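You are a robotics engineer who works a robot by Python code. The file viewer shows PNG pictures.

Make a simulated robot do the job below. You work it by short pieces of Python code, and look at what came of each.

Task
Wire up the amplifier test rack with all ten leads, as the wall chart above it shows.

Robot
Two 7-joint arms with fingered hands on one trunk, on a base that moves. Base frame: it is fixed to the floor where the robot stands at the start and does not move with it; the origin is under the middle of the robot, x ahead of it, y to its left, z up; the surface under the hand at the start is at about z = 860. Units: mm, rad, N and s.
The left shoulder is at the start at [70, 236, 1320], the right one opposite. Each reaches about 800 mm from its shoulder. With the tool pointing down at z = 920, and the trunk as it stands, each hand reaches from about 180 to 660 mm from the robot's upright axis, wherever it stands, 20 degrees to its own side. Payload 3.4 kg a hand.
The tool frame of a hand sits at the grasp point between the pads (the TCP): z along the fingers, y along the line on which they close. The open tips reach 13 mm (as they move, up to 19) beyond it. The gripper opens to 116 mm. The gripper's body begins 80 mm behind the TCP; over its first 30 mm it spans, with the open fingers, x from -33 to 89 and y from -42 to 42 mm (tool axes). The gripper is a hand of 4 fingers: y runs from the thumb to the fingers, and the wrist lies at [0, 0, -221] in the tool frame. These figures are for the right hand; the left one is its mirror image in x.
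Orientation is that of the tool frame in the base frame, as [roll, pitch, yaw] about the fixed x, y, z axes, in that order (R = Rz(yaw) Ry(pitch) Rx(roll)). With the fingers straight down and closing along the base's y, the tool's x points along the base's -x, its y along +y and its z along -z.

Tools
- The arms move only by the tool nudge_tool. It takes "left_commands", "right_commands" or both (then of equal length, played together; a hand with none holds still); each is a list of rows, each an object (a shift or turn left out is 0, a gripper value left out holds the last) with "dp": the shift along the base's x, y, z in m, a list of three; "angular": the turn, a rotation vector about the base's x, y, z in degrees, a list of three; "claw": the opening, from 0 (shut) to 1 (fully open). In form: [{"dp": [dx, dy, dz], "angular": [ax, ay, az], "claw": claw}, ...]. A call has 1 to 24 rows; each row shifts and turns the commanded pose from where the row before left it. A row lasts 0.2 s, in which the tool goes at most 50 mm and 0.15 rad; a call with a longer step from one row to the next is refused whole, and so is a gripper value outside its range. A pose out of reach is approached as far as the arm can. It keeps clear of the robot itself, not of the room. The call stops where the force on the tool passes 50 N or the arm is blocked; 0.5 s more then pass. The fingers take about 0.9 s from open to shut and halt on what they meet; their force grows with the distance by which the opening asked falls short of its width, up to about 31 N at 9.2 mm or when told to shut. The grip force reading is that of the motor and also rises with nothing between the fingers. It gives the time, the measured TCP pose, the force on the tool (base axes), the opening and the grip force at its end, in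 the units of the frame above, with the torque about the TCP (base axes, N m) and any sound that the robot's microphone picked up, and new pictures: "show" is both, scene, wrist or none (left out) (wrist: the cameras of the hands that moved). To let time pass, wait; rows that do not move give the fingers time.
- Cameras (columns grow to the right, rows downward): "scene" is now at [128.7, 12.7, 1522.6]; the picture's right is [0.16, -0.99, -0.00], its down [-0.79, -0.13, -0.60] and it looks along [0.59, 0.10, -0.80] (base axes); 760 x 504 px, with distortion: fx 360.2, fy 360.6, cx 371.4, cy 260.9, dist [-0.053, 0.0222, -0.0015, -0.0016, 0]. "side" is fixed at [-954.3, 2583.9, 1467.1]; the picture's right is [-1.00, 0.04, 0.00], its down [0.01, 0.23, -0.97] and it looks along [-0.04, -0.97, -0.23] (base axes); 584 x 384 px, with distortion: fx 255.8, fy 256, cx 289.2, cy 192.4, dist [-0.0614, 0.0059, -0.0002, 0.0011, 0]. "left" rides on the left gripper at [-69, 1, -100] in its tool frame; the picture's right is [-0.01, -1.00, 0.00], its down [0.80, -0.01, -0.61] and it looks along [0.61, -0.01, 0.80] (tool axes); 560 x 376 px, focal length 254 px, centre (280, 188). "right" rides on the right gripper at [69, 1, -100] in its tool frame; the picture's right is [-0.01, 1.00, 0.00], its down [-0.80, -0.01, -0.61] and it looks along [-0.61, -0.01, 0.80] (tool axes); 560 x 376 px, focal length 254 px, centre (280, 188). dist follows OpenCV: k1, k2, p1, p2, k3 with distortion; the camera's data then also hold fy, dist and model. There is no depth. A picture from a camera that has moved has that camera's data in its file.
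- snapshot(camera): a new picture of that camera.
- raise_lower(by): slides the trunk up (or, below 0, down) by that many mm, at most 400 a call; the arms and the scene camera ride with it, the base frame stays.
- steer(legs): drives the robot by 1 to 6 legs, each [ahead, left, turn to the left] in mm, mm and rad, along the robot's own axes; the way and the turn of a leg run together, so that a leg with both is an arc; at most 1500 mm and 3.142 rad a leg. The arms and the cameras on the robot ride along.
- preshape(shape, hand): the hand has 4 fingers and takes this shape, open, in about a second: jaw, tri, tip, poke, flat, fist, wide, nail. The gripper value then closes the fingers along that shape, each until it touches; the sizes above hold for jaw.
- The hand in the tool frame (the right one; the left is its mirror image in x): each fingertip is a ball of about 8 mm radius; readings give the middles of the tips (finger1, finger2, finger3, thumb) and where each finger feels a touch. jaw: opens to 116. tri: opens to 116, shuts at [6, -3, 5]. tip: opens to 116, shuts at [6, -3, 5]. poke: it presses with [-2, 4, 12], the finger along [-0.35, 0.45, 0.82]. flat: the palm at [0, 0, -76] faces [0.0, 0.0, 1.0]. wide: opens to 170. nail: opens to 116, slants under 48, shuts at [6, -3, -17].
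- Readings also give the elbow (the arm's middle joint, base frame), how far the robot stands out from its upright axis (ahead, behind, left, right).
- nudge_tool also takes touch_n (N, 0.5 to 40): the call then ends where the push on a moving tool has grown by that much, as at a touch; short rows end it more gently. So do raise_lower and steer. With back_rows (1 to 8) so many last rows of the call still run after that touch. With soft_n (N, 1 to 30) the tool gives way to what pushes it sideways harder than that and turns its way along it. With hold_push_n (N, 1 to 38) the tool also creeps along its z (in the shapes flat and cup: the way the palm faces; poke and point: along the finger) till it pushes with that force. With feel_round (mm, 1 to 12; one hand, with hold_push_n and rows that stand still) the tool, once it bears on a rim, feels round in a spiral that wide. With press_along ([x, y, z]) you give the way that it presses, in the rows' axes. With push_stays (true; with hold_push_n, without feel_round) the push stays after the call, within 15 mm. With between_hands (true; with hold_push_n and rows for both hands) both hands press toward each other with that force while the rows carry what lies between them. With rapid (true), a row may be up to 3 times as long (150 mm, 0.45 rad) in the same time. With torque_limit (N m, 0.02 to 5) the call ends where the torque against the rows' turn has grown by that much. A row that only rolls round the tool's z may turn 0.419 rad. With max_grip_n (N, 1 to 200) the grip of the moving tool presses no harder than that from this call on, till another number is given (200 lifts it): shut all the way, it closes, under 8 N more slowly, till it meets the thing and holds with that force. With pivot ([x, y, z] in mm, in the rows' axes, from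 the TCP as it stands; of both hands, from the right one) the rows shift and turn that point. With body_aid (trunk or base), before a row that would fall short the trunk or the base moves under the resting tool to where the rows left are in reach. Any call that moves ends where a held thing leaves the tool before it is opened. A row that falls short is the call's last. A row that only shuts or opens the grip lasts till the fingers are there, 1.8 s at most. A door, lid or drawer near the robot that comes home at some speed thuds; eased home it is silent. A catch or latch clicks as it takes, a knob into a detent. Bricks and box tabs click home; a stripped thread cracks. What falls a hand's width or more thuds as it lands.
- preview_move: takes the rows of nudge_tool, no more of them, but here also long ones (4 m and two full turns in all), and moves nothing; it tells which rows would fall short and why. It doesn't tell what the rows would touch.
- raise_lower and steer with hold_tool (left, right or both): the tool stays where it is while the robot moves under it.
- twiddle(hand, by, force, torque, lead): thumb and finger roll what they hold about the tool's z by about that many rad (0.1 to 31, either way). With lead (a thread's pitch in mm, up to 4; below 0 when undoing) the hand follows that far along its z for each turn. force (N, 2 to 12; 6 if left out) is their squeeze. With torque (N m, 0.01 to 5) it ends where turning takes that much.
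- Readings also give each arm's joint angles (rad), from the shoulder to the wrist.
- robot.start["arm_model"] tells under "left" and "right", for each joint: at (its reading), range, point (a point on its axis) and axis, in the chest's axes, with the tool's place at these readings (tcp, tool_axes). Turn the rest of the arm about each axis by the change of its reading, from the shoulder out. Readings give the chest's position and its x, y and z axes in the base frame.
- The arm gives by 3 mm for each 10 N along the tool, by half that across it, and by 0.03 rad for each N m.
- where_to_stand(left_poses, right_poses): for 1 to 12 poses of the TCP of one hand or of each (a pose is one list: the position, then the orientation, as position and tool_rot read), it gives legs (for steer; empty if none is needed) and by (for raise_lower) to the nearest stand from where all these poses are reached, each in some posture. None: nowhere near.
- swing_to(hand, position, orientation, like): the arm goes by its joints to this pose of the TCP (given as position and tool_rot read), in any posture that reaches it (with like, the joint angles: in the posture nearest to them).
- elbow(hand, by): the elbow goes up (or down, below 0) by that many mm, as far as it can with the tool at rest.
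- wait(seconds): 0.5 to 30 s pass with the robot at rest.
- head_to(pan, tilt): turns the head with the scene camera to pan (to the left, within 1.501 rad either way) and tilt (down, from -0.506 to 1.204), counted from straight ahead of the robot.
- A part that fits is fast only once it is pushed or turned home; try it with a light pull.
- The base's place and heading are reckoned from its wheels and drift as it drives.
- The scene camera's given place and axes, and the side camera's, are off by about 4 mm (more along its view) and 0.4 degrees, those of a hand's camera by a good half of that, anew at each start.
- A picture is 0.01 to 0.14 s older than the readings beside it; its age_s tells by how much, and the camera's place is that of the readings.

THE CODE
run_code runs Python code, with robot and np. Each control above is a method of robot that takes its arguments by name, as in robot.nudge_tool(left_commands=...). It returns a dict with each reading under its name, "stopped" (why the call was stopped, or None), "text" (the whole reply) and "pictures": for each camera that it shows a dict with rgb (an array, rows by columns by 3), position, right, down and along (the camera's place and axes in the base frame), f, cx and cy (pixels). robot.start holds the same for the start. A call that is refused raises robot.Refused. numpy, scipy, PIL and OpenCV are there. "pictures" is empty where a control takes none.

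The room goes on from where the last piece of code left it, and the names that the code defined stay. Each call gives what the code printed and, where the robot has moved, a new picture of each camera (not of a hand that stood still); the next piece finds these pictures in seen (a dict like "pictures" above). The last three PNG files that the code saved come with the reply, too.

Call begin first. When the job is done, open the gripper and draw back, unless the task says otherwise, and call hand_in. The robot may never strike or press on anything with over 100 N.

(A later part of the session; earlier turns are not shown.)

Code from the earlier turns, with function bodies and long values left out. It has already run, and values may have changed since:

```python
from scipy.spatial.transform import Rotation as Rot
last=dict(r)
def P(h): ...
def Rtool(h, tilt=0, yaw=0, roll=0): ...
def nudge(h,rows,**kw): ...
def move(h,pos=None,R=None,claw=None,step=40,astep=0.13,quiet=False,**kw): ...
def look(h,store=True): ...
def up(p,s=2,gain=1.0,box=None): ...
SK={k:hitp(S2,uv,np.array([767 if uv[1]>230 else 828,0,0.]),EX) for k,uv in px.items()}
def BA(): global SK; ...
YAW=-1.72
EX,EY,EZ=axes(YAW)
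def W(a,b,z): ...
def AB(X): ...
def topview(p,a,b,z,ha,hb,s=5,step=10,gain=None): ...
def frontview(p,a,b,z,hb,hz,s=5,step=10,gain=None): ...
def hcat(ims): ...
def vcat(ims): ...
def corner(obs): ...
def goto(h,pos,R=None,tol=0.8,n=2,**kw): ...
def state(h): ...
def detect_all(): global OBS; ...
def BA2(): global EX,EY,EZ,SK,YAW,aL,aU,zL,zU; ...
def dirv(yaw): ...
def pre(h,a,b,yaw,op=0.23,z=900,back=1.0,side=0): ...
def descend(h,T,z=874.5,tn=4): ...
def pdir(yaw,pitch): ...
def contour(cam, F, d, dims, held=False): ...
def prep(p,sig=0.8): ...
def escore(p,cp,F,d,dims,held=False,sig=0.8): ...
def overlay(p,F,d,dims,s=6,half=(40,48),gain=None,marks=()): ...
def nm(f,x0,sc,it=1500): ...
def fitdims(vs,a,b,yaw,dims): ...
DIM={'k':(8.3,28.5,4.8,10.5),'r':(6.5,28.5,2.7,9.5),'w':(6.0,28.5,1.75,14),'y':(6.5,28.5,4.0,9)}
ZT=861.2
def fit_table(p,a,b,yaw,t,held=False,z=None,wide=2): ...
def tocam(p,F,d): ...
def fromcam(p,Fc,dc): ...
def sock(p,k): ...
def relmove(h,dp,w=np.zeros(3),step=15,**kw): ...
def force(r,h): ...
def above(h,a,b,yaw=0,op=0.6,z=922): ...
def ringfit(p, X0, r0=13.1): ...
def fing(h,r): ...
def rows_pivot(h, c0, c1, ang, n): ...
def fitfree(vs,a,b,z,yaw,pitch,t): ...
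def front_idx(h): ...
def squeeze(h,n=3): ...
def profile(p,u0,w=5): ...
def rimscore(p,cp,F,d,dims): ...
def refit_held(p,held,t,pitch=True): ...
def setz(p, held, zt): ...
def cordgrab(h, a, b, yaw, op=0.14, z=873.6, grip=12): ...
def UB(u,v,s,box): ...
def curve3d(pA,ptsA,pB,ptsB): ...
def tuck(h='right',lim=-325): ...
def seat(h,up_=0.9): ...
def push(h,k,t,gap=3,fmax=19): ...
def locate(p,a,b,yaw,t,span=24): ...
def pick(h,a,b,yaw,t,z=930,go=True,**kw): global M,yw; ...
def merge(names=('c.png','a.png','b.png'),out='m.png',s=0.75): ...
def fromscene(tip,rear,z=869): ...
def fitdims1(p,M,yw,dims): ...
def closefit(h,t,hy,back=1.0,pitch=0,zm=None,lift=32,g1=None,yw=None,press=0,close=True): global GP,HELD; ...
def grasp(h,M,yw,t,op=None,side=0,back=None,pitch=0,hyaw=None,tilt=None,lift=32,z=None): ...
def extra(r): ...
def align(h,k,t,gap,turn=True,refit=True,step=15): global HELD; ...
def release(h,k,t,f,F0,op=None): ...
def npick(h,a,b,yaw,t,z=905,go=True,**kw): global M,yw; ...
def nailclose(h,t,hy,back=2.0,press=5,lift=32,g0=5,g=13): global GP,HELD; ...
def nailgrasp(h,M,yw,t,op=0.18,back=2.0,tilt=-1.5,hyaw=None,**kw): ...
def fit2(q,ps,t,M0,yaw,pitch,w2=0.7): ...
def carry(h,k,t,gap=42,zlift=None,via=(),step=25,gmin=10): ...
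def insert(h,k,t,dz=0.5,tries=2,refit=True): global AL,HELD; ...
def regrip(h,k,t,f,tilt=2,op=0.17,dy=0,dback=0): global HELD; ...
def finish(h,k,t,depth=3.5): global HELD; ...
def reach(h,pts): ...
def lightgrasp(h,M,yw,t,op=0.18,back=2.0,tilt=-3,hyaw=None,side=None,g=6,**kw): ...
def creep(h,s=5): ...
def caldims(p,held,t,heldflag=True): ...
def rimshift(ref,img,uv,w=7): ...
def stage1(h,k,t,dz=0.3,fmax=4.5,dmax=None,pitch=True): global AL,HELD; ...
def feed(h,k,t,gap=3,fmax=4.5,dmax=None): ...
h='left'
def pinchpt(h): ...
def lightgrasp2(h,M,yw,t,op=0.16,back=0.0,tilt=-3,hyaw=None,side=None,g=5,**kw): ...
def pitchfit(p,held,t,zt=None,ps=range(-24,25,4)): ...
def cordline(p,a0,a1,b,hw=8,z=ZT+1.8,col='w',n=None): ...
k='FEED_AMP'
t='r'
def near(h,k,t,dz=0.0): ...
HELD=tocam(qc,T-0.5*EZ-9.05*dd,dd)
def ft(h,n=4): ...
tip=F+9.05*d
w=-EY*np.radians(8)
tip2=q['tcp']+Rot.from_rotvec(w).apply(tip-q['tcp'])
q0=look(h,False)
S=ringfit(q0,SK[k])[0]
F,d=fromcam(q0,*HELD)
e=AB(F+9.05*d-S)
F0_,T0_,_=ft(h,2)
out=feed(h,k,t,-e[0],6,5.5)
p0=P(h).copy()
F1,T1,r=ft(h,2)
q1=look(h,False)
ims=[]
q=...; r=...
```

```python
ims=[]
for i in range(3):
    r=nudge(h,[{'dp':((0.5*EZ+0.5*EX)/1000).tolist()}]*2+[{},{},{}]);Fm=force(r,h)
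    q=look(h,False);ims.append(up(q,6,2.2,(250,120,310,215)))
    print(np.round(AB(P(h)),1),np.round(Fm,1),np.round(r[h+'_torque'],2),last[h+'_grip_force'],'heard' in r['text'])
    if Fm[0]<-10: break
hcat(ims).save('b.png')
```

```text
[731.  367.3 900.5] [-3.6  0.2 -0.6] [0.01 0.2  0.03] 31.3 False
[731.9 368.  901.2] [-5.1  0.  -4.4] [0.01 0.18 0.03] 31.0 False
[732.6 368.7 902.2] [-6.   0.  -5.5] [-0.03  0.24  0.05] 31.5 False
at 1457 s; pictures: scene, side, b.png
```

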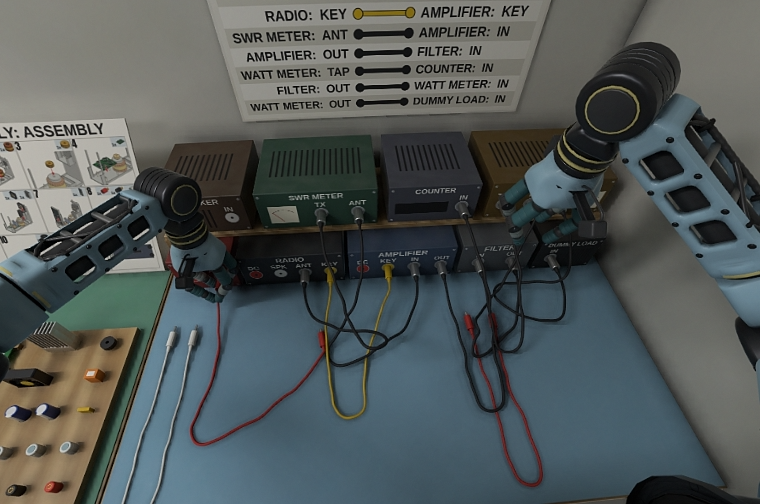

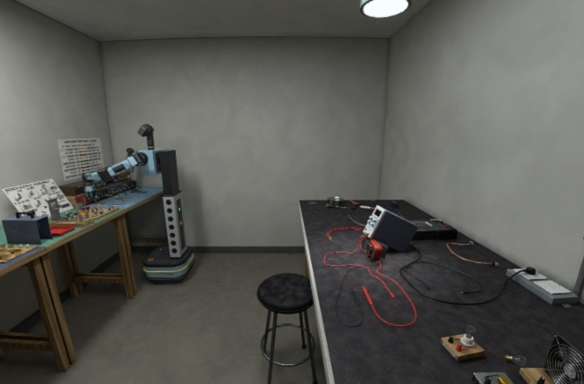

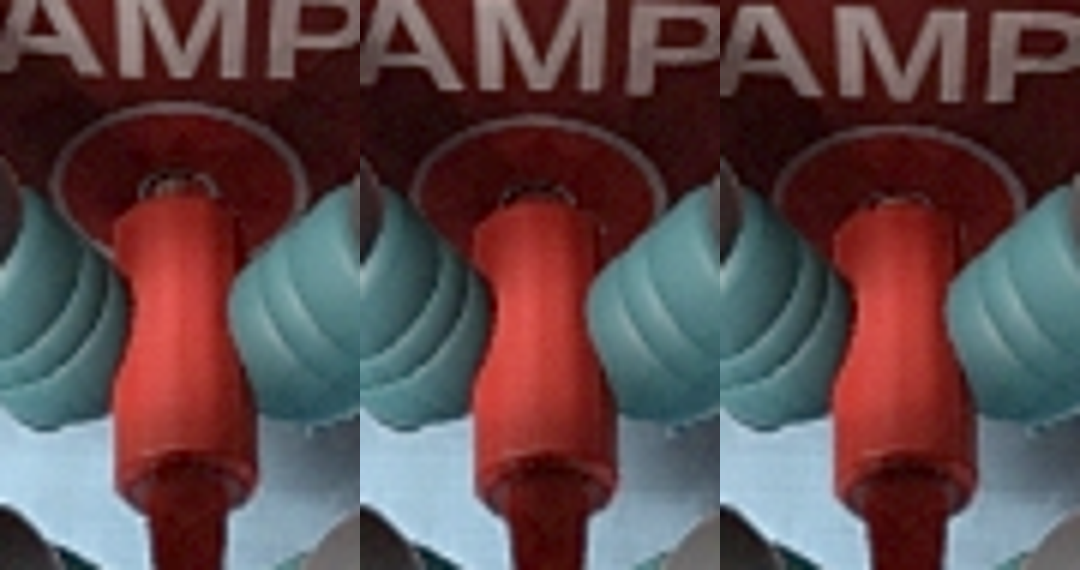

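```python
r=nudge(h,[{'dp':[0,0,-0.0008]}]*2+[{},{},{}]);Fm=force(r,h);print(Fm)
q=look(h,False);S=ringfit(q,SK[k])[0];HELD=tocam(q,S-4.6*EX,EX);print(AB(S))
q1,q2=regrip(h,k,t,-Fm[0],tilt=2,op=0.15,dback=4.5,dy=1.5)
S2=ringfit(q2,SK[k])[0];print(AB(S2),AB(pinchpt(h)))
hcat([up(x,6,2.2,(235,110,325,215)) for x in(q,q1)]+[overlay(q2,S2-4.6*EX,EX,DIM[t],6,half=(45,52),gain=2.2)]).save('b.png'); state(h)
```

```text
[-4.31  1.21 -1.74]
[766.8  371.89 897.25]
  eased [-2.09  0.85 -1.29]
[766.8  371.51 896.26] [745.37 370.61 899.16]
left ab [726.21 370.54 902.9 ] rotErr [-0.03 -2.29  0.2 ] F [ 0.1  0.  -0.4] w 17.5 g 0.1 elb [473.3, 513.9, 1156.8]
at 1468 s; pictures: scene, left, side, b.png
```

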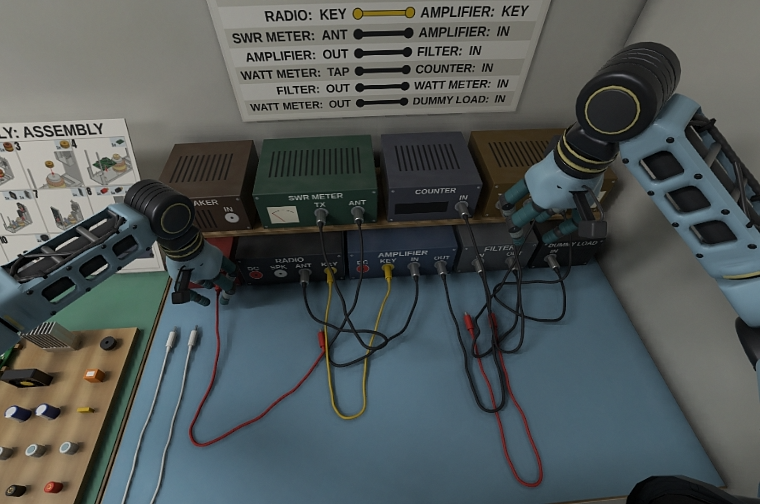

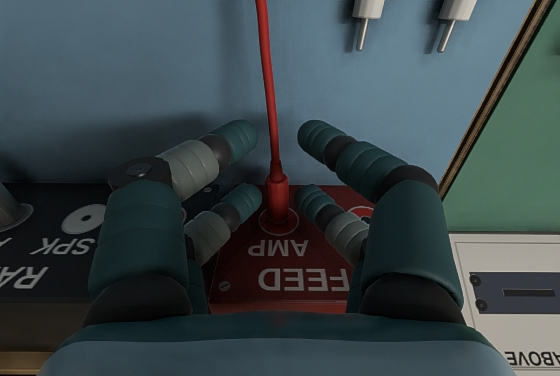

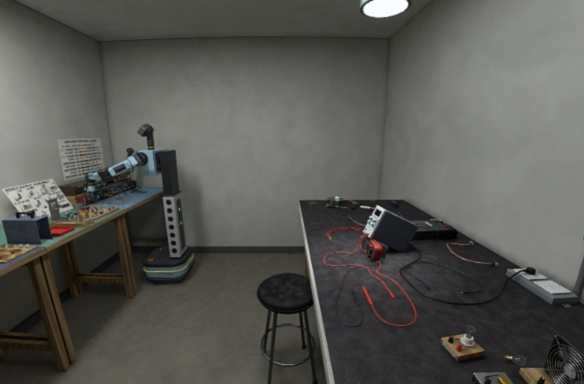

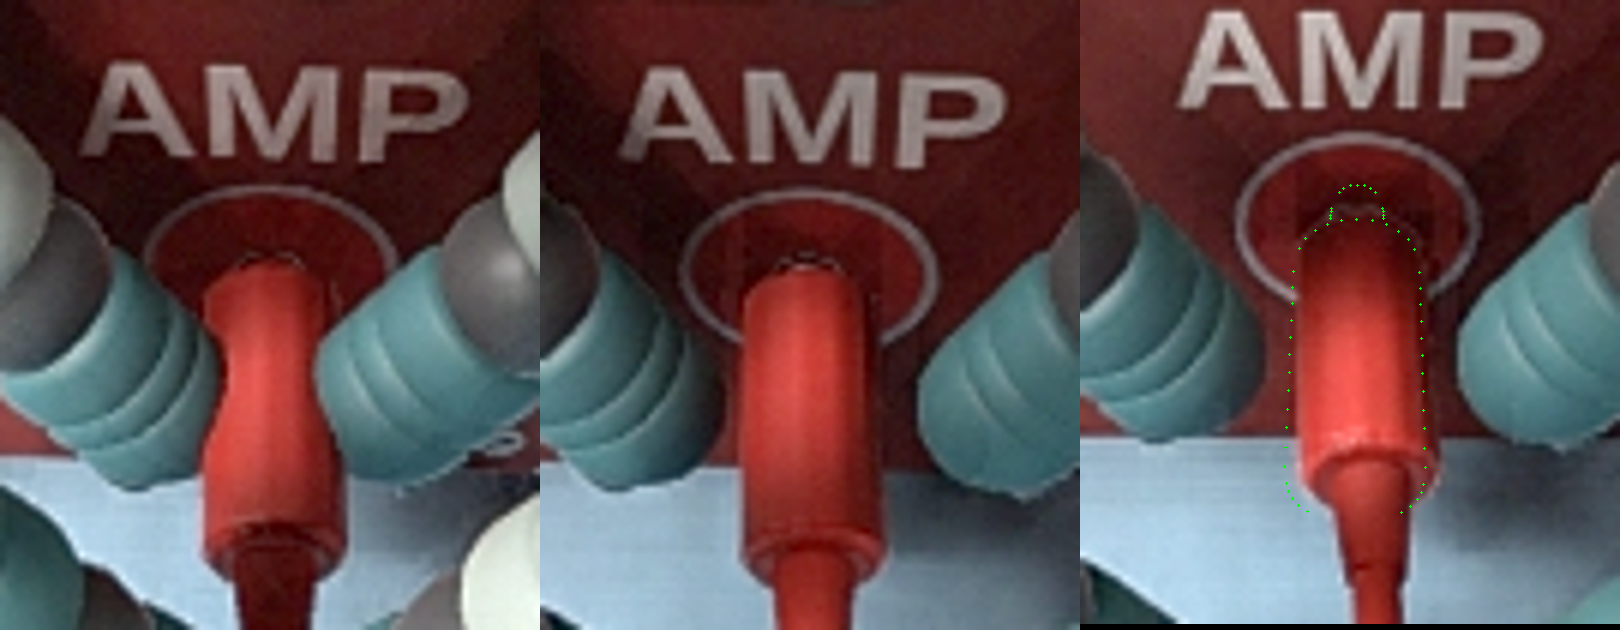

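```python
relmove(h,-3.0*EZ-0.7*EY+0.8*EX,step=2); print(AB(pinchpt(h)))
res=finish(h,k,t,depth=4.5); print(res)
```

```text
[747.78 370.28 897.16]
  front gap 20.9 mid -0.1 z 4.0 | rear gap 11.5 | contacts [18.53  5.23  4.2  18.9  -6.83  4.2 ] 3
  grip 30.9 F [ 0.2  -0.04  0.16]
  >> heard: snap
  push home 5.5:2(0,0) 5.1:7(1,-0) 6.0:10(0,0) 7.7:10(1,-0) 7.8:13(1,0)
  pull test [-4.5  0.7  3.1] moved -0.3
  open F [-0.85  0.29  0.22]
left ab [700.14 369.07 948.9 ] rotErr [ 0.03 -2.24  0.08] F [-1.4  0.2 -0.6] w 28.7 g 0.1 elb [455.9, 537.0, 1172.7] 
home
at 1486 s; pictures: scene, left, side, b.png
```

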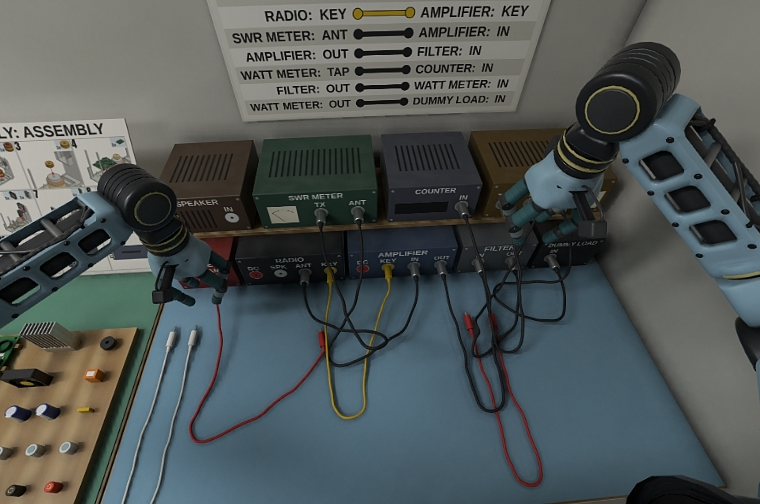

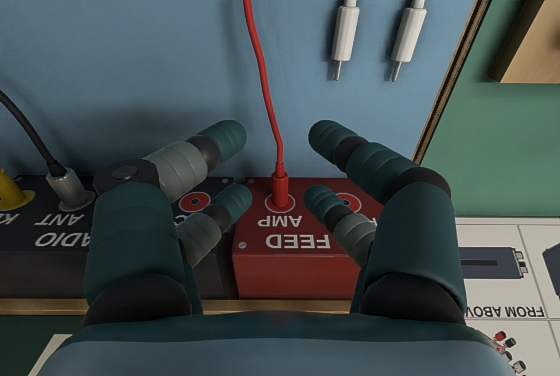

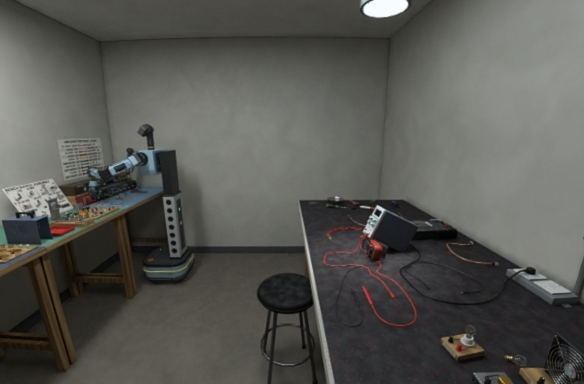

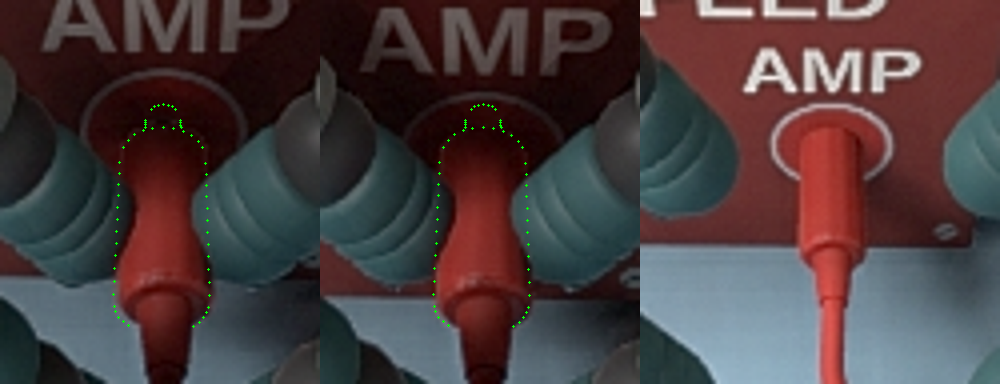

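```python
move(h,W(660,330,975),Rtool(h,0,YAW),quiet=True)
move(h,W(640,200,975),Rtool(h,0,YAW),claw=0.5,quiet=True)
p=look(h,False); state(h)
topview(p,610,210,865,110,120,4).save('a.png')
```

```text
left ab [637.43 198.75 977.  ] rotErr [0.27 0.11 0.25] F [ 0.5 -0.2  0. ] w 57.3 g 0.1 elb [513.6, 449.1, 1156.3]
at 1489 s; pictures: scene, left, side, a.png
```

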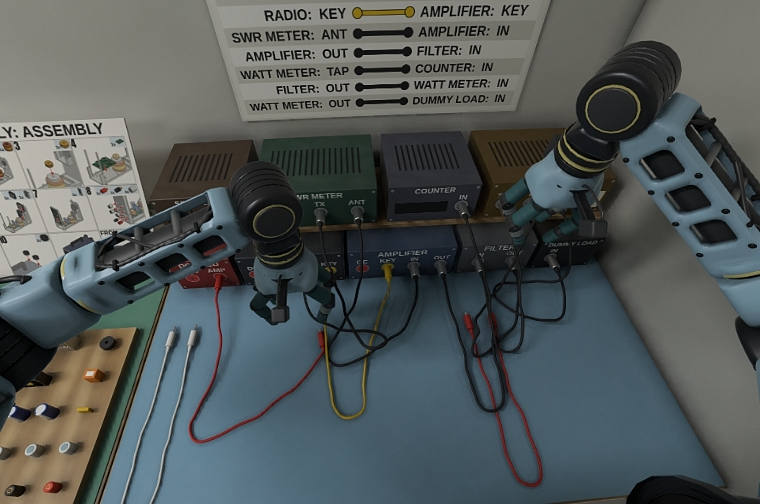

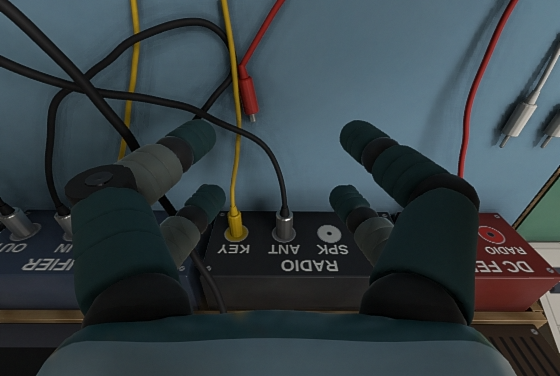

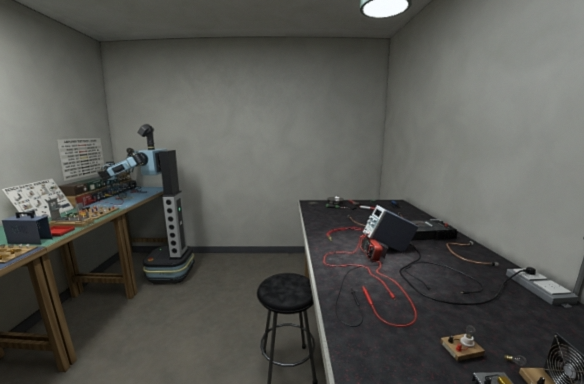

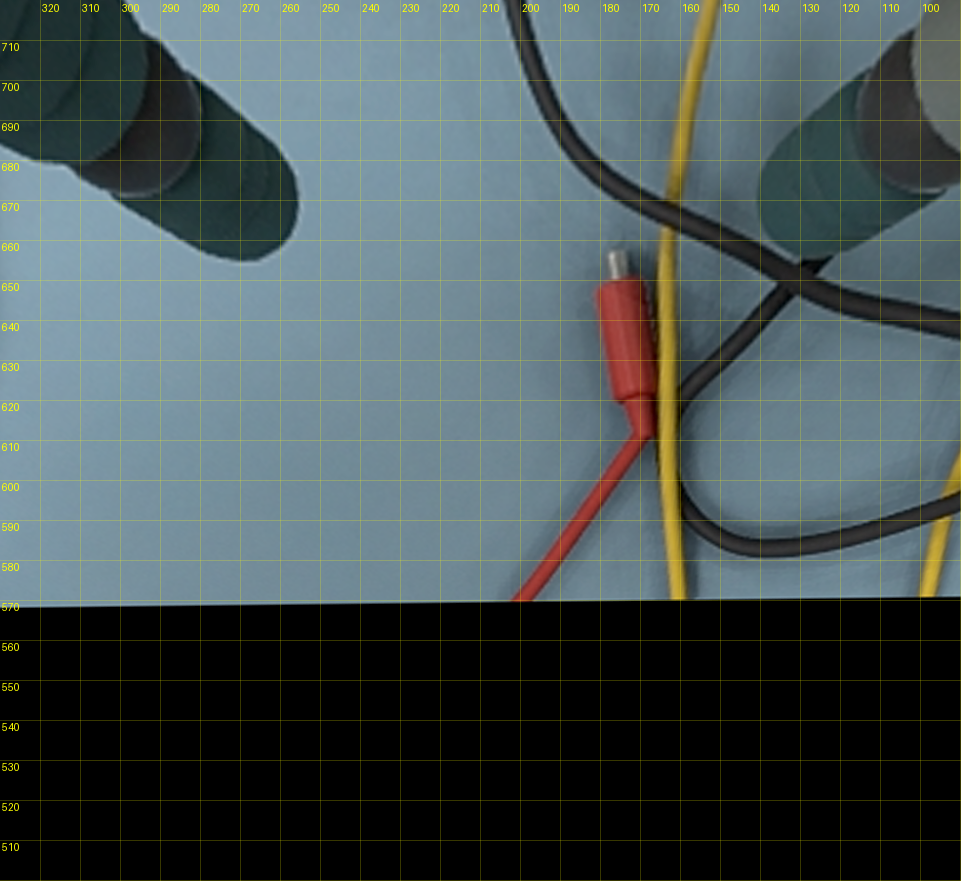

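```python
move(h,W(568,202,925),Rtool(h,0,YAW-37),claw=0.16,quiet=True)
p=look(h,False); state(h)
topview(p,560,200,863,70,90,5).save('a.png')
```

```text
left ab [570.01 201.67 924.5 ] rotErr [ -0.08  -0.16 -36.87] F [ 0.2 -0.3  1.1] w 17.4 g 0.0 elb [492.0, 478.9, 1140.7]
at 1491 s; pictures: scene, left, side, a.png
```

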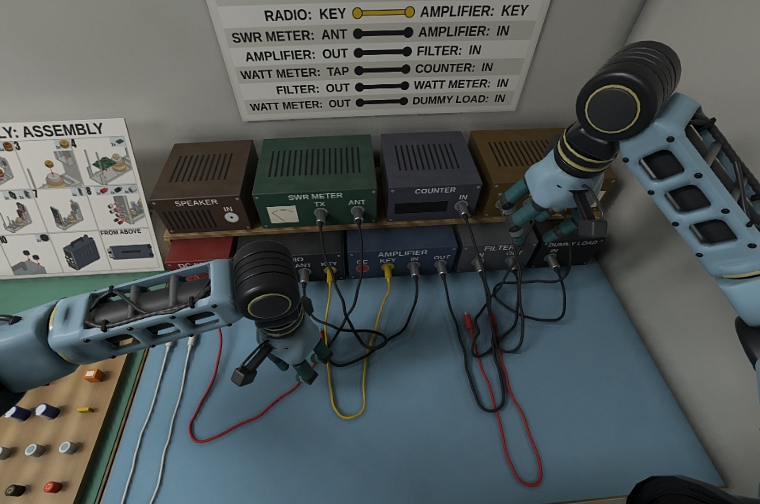

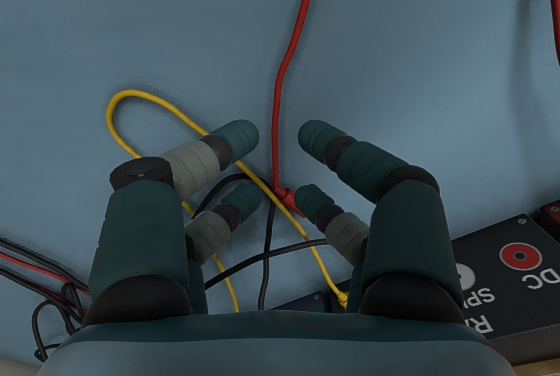

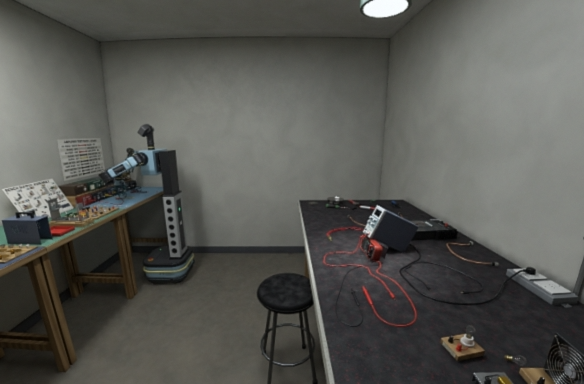

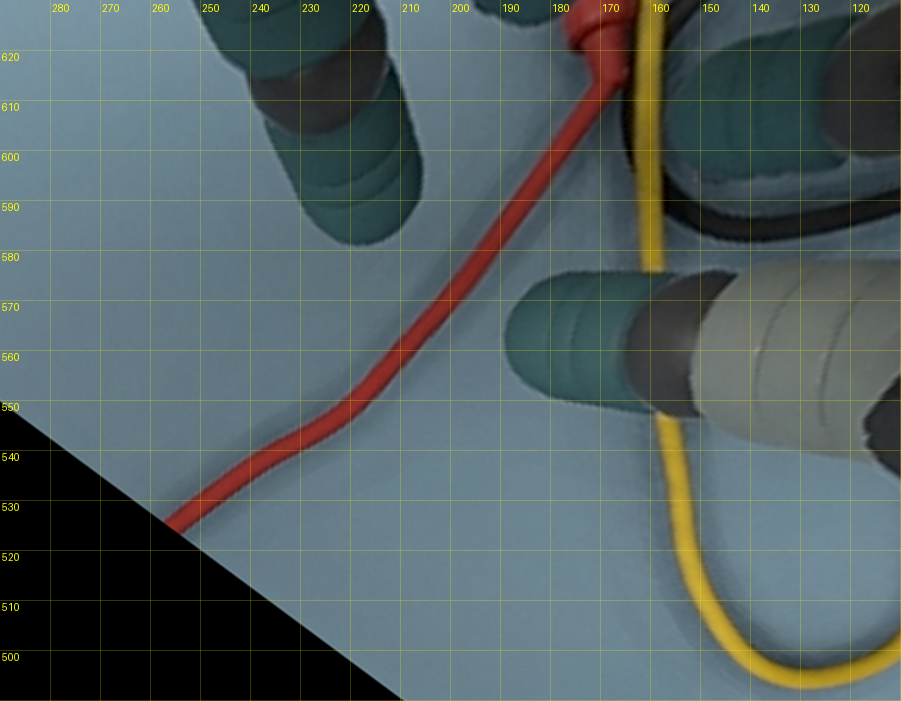

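```python
g1,g2=cordgrab(h,569,202.5,-40,op=0.14,z=873.8,grip=12)
relmove(h,4*EZ)
move(h,W(552,252,878),None,step=8,quiet=True)
g3=look(h,False); state(h)
hcat([up(g,2,1.3,(150,70,410,310)) for g in(g1,g2,g3)]).save('a.png')
```

```text
left ab [567.73 200.9  874.1 ] rotErr [ -0.13  -0.07 -39.74] F [ 0.5 -0.6  1.4] w 15.7 g 0.1 elb [482.2, 474.6, 1123.4] 
  touch [None, None, None, [-16.5, -4.9, 13.5]] tips [[-19.1, 7.2, 6.4], [18.7, 7.4, 5.6], [18.9, -8.6, 6.2], [-19.6, -5.5, 6.6]] g 0.0 w 0.0
left ab [551.71 252.45 876.9 ] rotErr [ -0.22  -0.29 -39.91] F [0.3 0.4 0.5] w 0.0 g 11.5 elb [455.7, 519.6, 1141.0]
at 1500 s; pictures: scene, left, side, a.png
```

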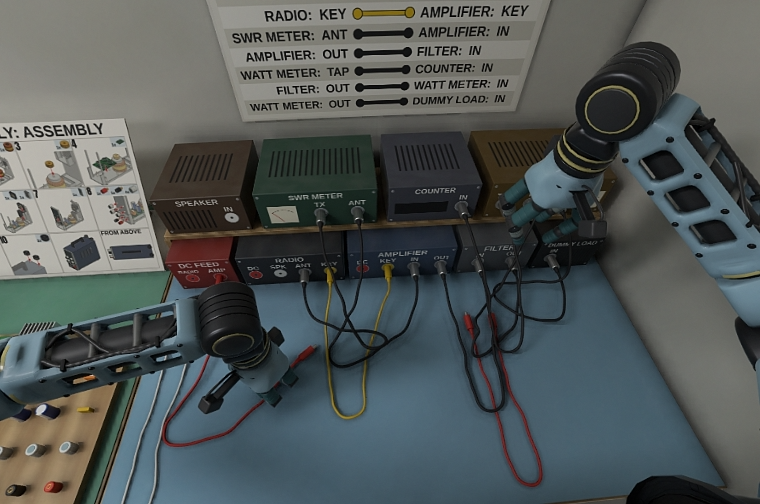

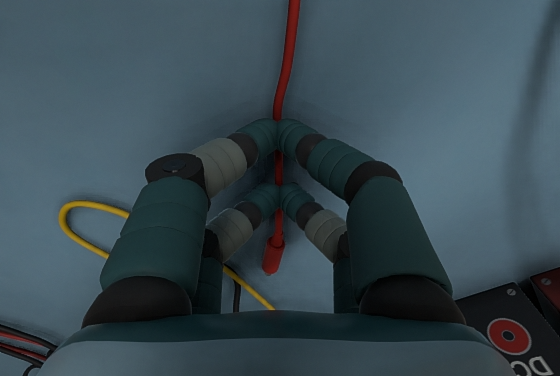

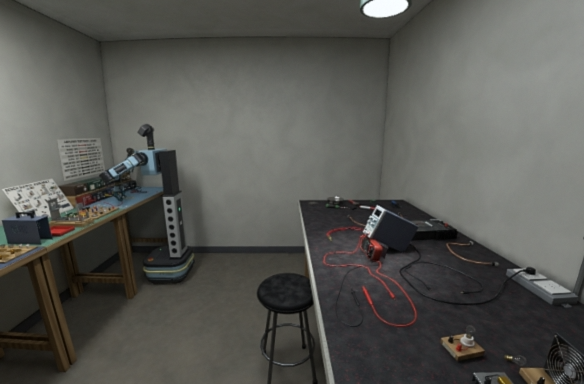

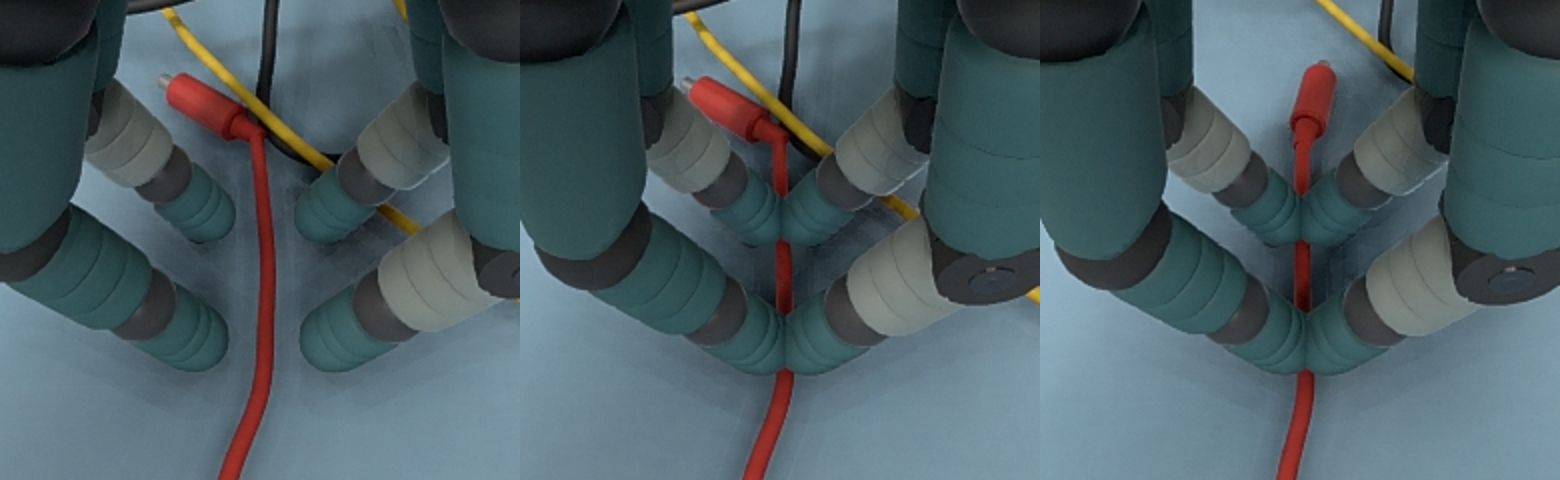

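```python
relmove(h,-2*EZ); nudge(h,[{'claw':0.16},{}]); relmove(h,48*EZ,step=20)
move(h,W(590,222,925),Rtool(h,0,YAW-45),claw=0.3,quiet=True)
p=look(h,False); state(h)
topview(p,590,210,867,70,90,5).save('a.png')
```

```text
left ab [589.51 222.45 925.4 ] rotErr [ -0.22   0.03 -45.35] F [0.1 0.1 0. ] w 34.0 g 0.1 elb [487.5, 491.1, 1152.8]
at 1506 s; pictures: scene, left, side, a.png
```

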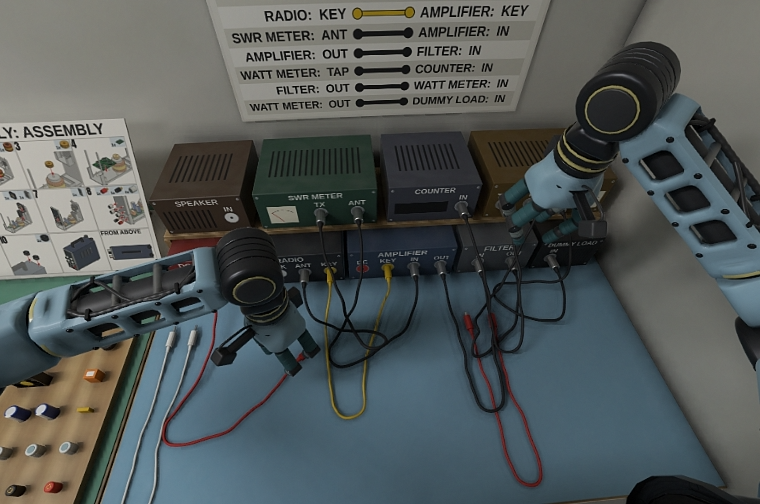

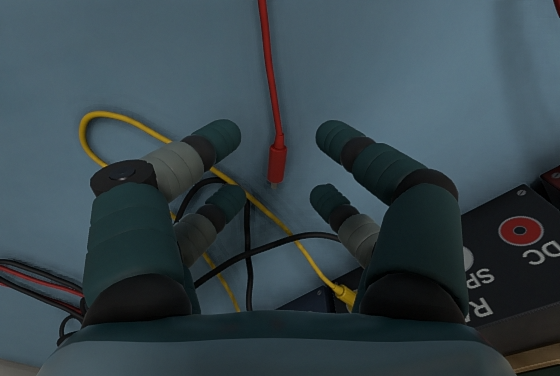

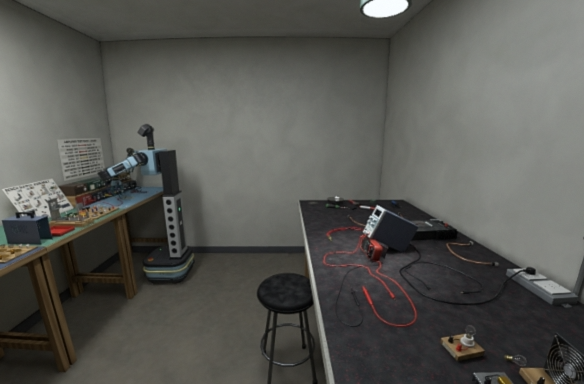

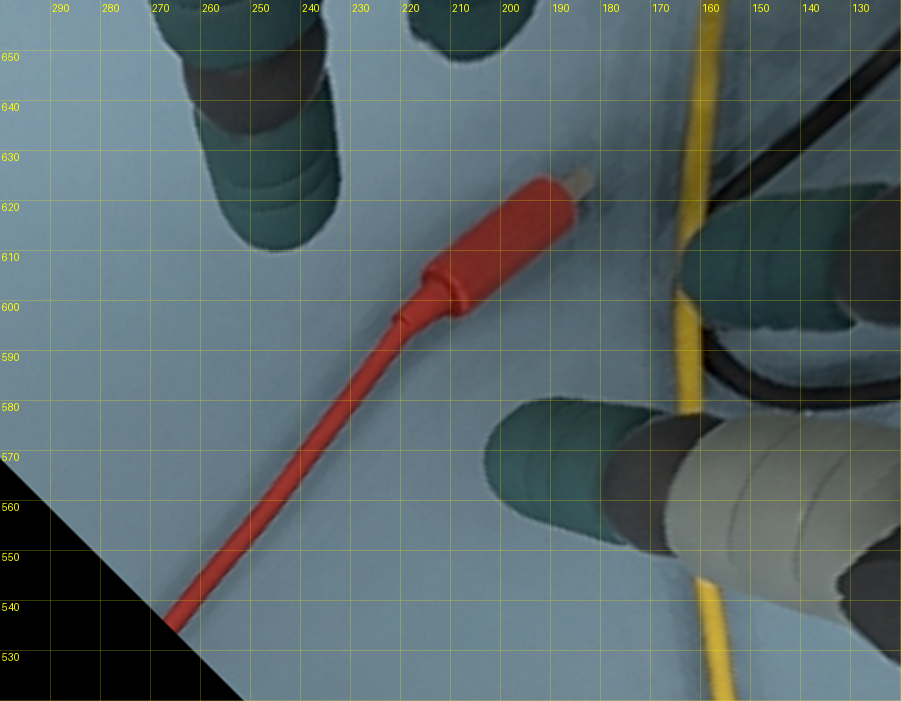

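```python
M,yw,I=locate(p,610,201,-52,'r'); I.save('c.png')
print(np.round(cordline(p,515,545,157,col='y',z=ZT+2.5),1).T)
goto(h,W(M[0],M[1],900)-21*dirv(yw),Rtool(h,-3,YAW+yw),claw=0.16)
ok=lightgrasp2(h,M,yw,'r',back=1.5,lift=20); print(ok)
if ok:
    R=Rtool(h,-2,YAW-14)
    p=look(h,False);F,d=fromcam(p,*HELD);mt=(F-25*d-p['tcp'])@p['Rt'];print(mt)
    T=W(535,158,884)-R@mt
    move(h,T,R,step=20)
    q=look(h,False);F,d=fromcam(q,*HELD);print(AB(F-25*d),AB(d)); squeeze(h,1)
    hcat([overlay(q,F,d,DIM['r'],4),topview(q,540,160,863.5,70,40,4)]).save('b.png')
```

```text
plug mid [610.08 200.94 867.52] yaw -50.9 score 1.32
[[515.  520.  525.  530.  535.  540.  545. ]
 [151.5 152.9 153.6 154.3 154.9 155.8 157.8]
 [156.6 155.7 150.1 156.4 152.1 151.5  17.3]]
left ab [596.28 216.55 878.3 ] rotErr [  1.66   2.54 -50.56] F [-0.1  0.  -0.9] w 18.4 g 0.1 elb [494.6, 471.9, 1138.8] 
  pressed z 874.1 [None, [22.6, 19.0, 14.2], None, None]
  mid in tool [25.81  0.33  5.8 ] yaw in hand 2.1 score 1.17 grip 4.8
  front gap 23.0 mid 2.0 z 3.4 | rear gap 11.9 | contacts [17.8   7.95  5.15 19.02 -4.18  5.1 ] 4
  shift on lifting 0 0 grip 4.9
True
[14.76  1.34  6.71]
left p [526.8 147.2 890.8] F [ 0.1  0.3 -0.2] w 0.1 g 4.9 stop None
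[535.37 158.18 882.32] [ 0.98 -0.21  0.01]
  front gap 23.0 mid 2.0 z 3.4 | rear gap 11.9 | contacts [18.2  7.2  4.9 18.7 -4.2  6.1] 1
at 1522 s; pictures: scene, left, side, c.png, a.png, b.png
```

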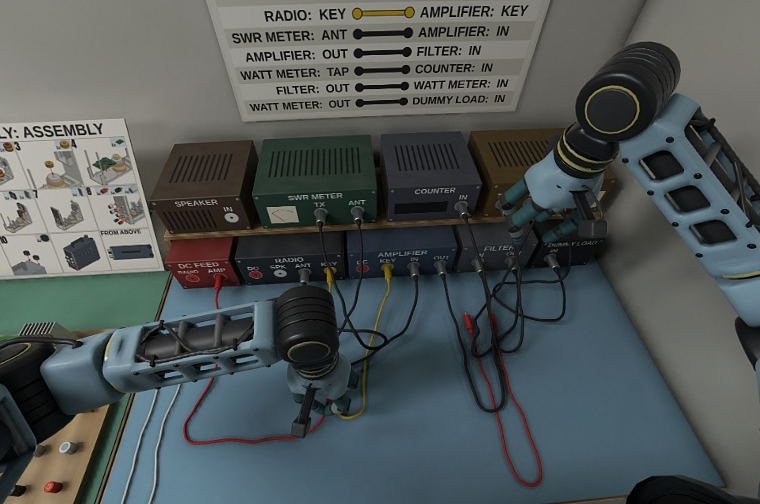

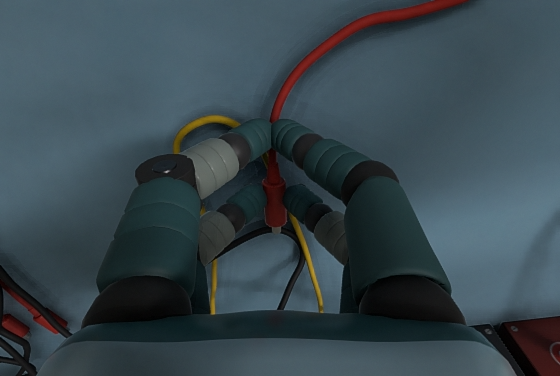

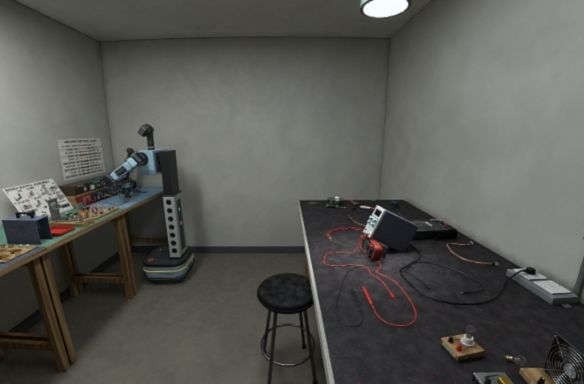

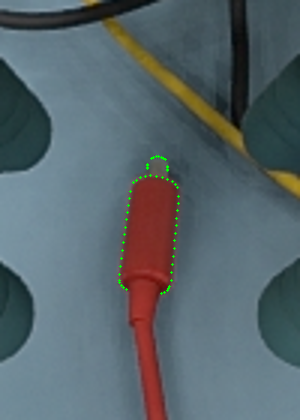

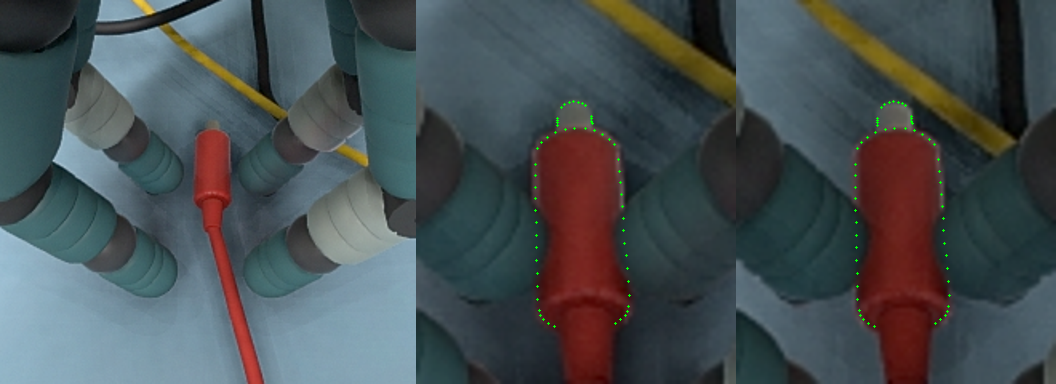

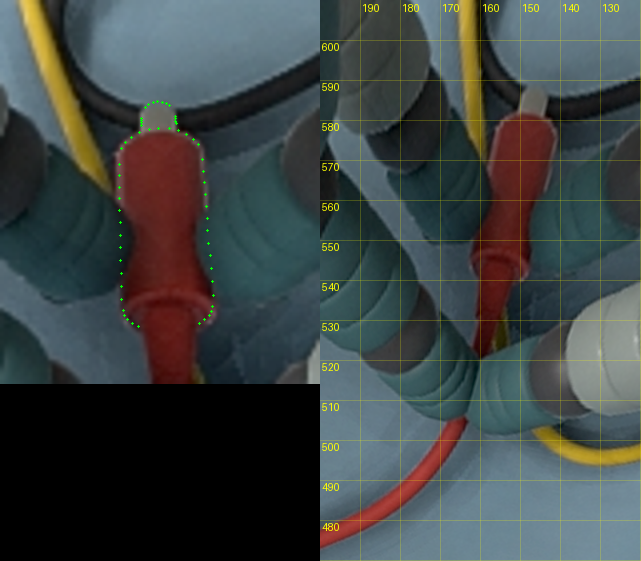

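```python
relmove(h,-2.2*EY-6*EZ,step=3)
T=P(h).copy(); r=descend(h,T,876,2.0); g0=look(h,False)
r=nudge(h,[{'claw':0},{},{}],max_grip_n=1.5); print(last[h+'_grip_force'])
for i in range(8):
    r=nudge(h,[{'dp':[0,0,-0.001]},{},{}]);Fm=force(r,h)
    print(round(P(h)[2],1),np.round(Fm,1),last[h+'_grip_force'],r.get(h+'_touch'))
    if Fm[2]>5 or P(h)[2]<874.3: break
g1=look(h,False); squeeze(h,2)
hcat([up(g,5,1.6,(235,115,325,235)) for g in (g0,g1)]).save('a.png')
```

```text
left ab [520.8 160.4 878.9] rotErr [  0.14   1.9  -14.12] F [-0.1 -0.5  1.9] w 0.1 g 5.2 elb [480.9, 444.9, 1098.0] stopped in row 3 (left hand): the force on the tool changed by as much as was asked; the commanded pose now lies on the row's line, as far along as the tool got
1.3
877.6 [ 0.5 -0.4  1.4] 1.4 [None, [18.0, 8.1, 4.9], [18.4, -3.3, 4.5], None]
877.0 [ 0.2 -1.2  2.2] 1.5 [None, [18.2, 7.9, 4.5], [19.2, -4.2, 3.8], None]
874.8 [ 0.3 -0.7  3.1] 1.7 [None, [19.3, 9.3, 6.0], [19.0, -3.3, 5.9], None]
874.8 [ 0.  -0.6  4. ] 1.6 [None, [19.2, 9.5, 6.8], [18.3, -4.2, 5.6], None]
874.7 [-0.1 -0.4  6.9] 1.4 [None, [20.5, 11.9, 8.7], [21.1, -7.4, 8.6], None]
  front gap 23.4 mid 2.3 z 5.2 | rear gap 11.9 | contacts [21.1 11.9  8.6 21.  -6.8  7.8] 2
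at 1531 s; pictures: scene, left, side, a.png
```

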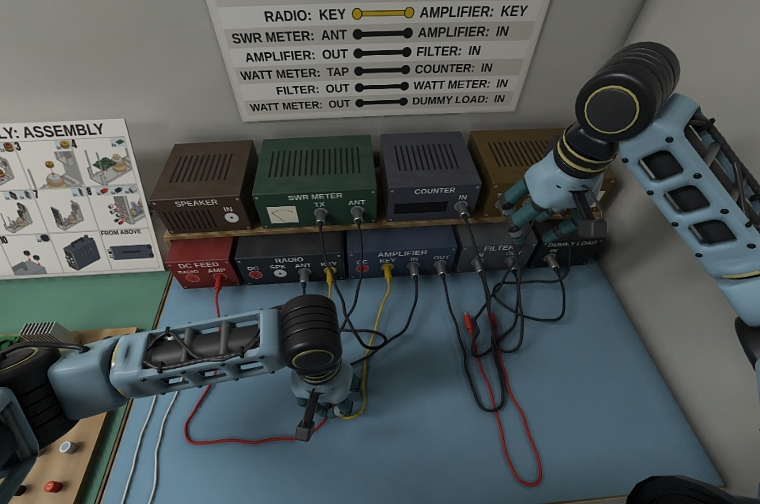

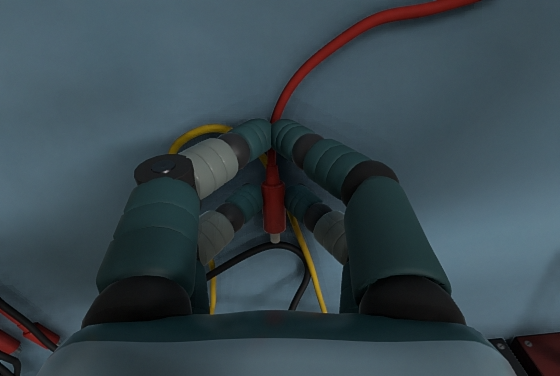

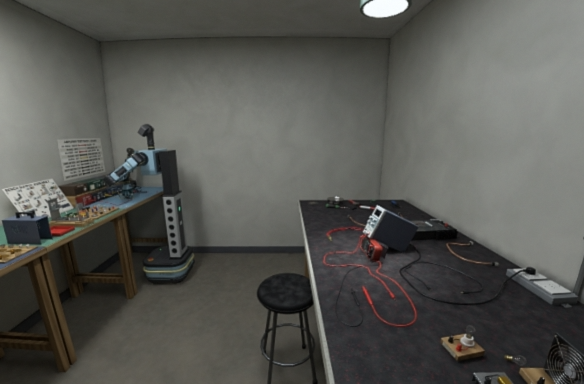

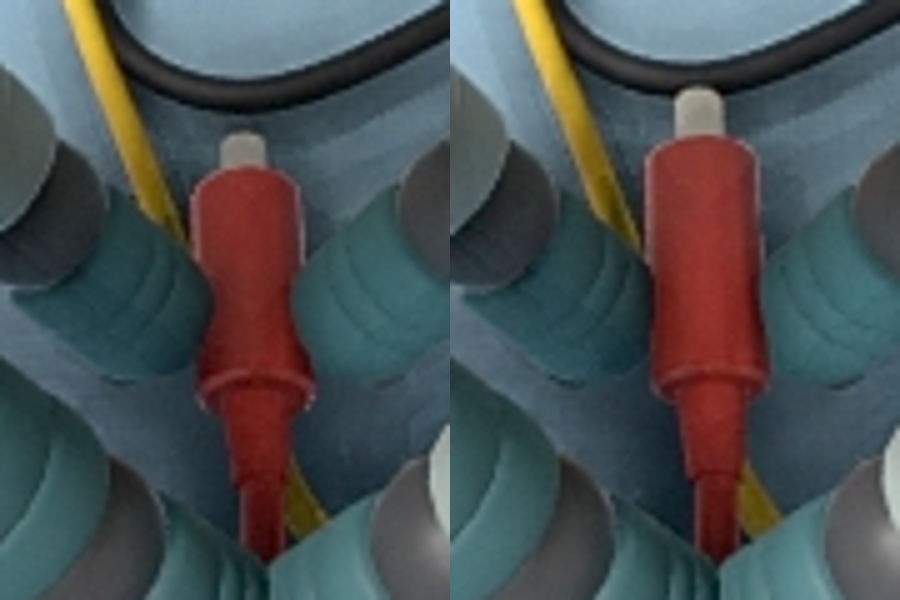

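```python
r=nudge(h,[{'dp':[0,0,0.0015]},{}]); r=nudge(h,[{'claw':0.125},{},{}]); print(force(r,h)); g2=look(h,False); state(h)
hcat([up(g,5,1.6,(235,115,325,235)) for g in (g1,g2)]).save('a.png')
```

```text
[ 0.15 -0.22  1.23]
left ab [521.42 159.82 874.6 ] rotErr [  0.16   2.01 -14.24] F [0.  0.2 0.2] w 15.5 g 0.1 elb [480.8, 444.4, 1097.1]
at 1534 s; pictures: scene, left, side, a.png
```

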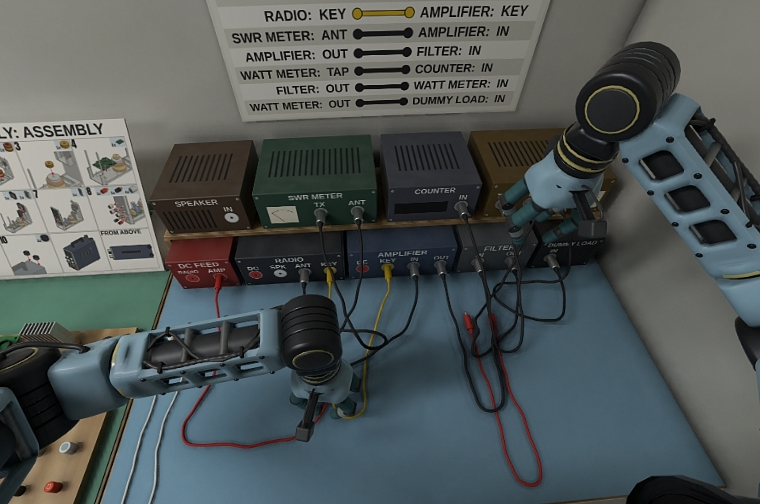

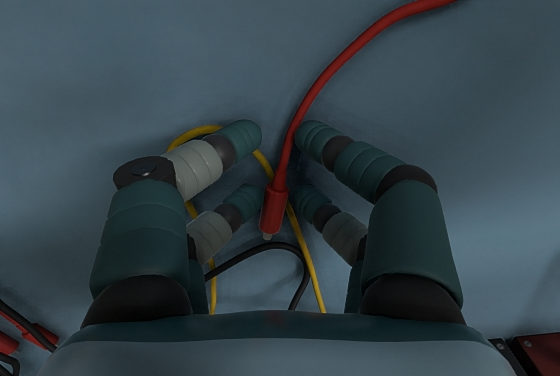

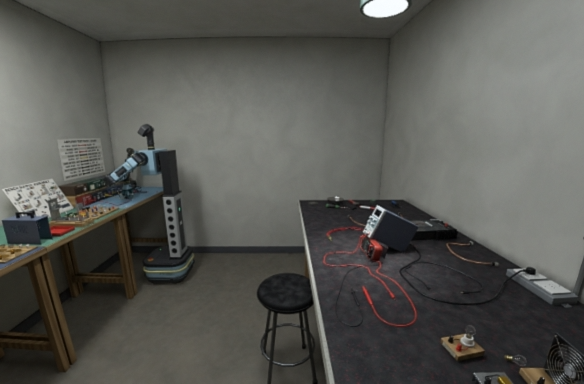

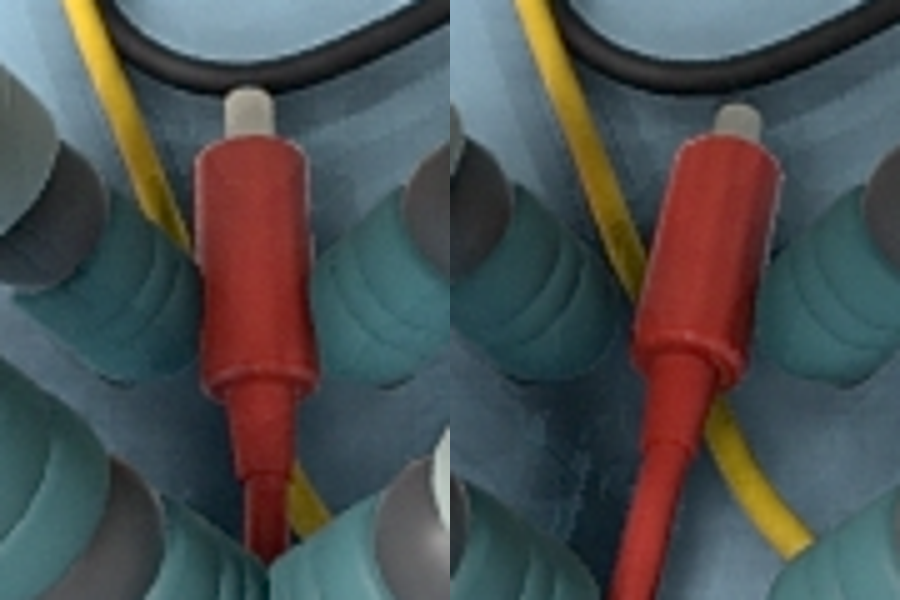

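```python
pp=pinchpt(h); w=-EZ*np.radians(7); 
pp2=P(h)+Rot.from_rotvec(w).apply(pp-P(h))
relmove(h,pp-pp2+4*dirv(-26)+0.6*EZ,w,step=2)
r=nudge(h,[{'dp':[0,0,-0.0007]}]*5,touch_n=1.5); g3=look(h,False); state(h)
ok=closefit(h,'r',-21,back=4,pitch=-6,zm=ZT+8.3,lift=24,g1=g3,yw=-26); print(ok); state(h)
p=look(h,False)
H2,pt=pitchfit(p,HELD,'r',ps=range(-15,19,3)); F,d=fromcam(p,*H2); print(pt,(F-14.2*d-p['tcp'])@p['Rt'],d@p['Rt'])
hcat([overlay(p,F,d,DIM['r'],8,half=(28,45),gain=1.6),up(p,8,1.6,(252,125,308,215))]).save('b.png')
```

```text
left ab [525.46 161.94 875.7 ] rotErr [  0.46   2.2  -21.4 ] F [0.1 0.2 1.1] w 15.0 g 0.1 elb [485.3, 443.9, 1101.6] 
  mid in tool [33.55 -0.21  4.7 ] yaw in hand -3.0 score 1.07 grip 31.2
  front gap 20.7 mid 0.2 z 4.4 | rear gap 12.7 | contacts [19.08  5.78  4.   17.8  -6.47  4.17] 4
  z by touch 6.1 grip 30.8
  shift on lifting (0, 0)
  refit [-2.27  0.    0.97  0.01] 0.963 1.075 pitch -6.0
True
left ab [525.27 161.73 898.7 ] rotErr [  0.46   2.2  -21.4 ] F [-0.4  0.   0.9] w 0.0 g 30.8 elb [491.6, 444.1, 1105.3] 
  pitch scores -15:1.038 -12:1.035 -9:1.047 -6:1.072 -3:1.106 0:1.136 3:1.162 6:1.190 9:1.207 12:1.196 15:1.163 18:1.119
9 [29.02 -1.16  5.27] [ 0.99  0.04 -0.16]
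at 1542 s; pictures: scene, left, side, a.png, b.png
```

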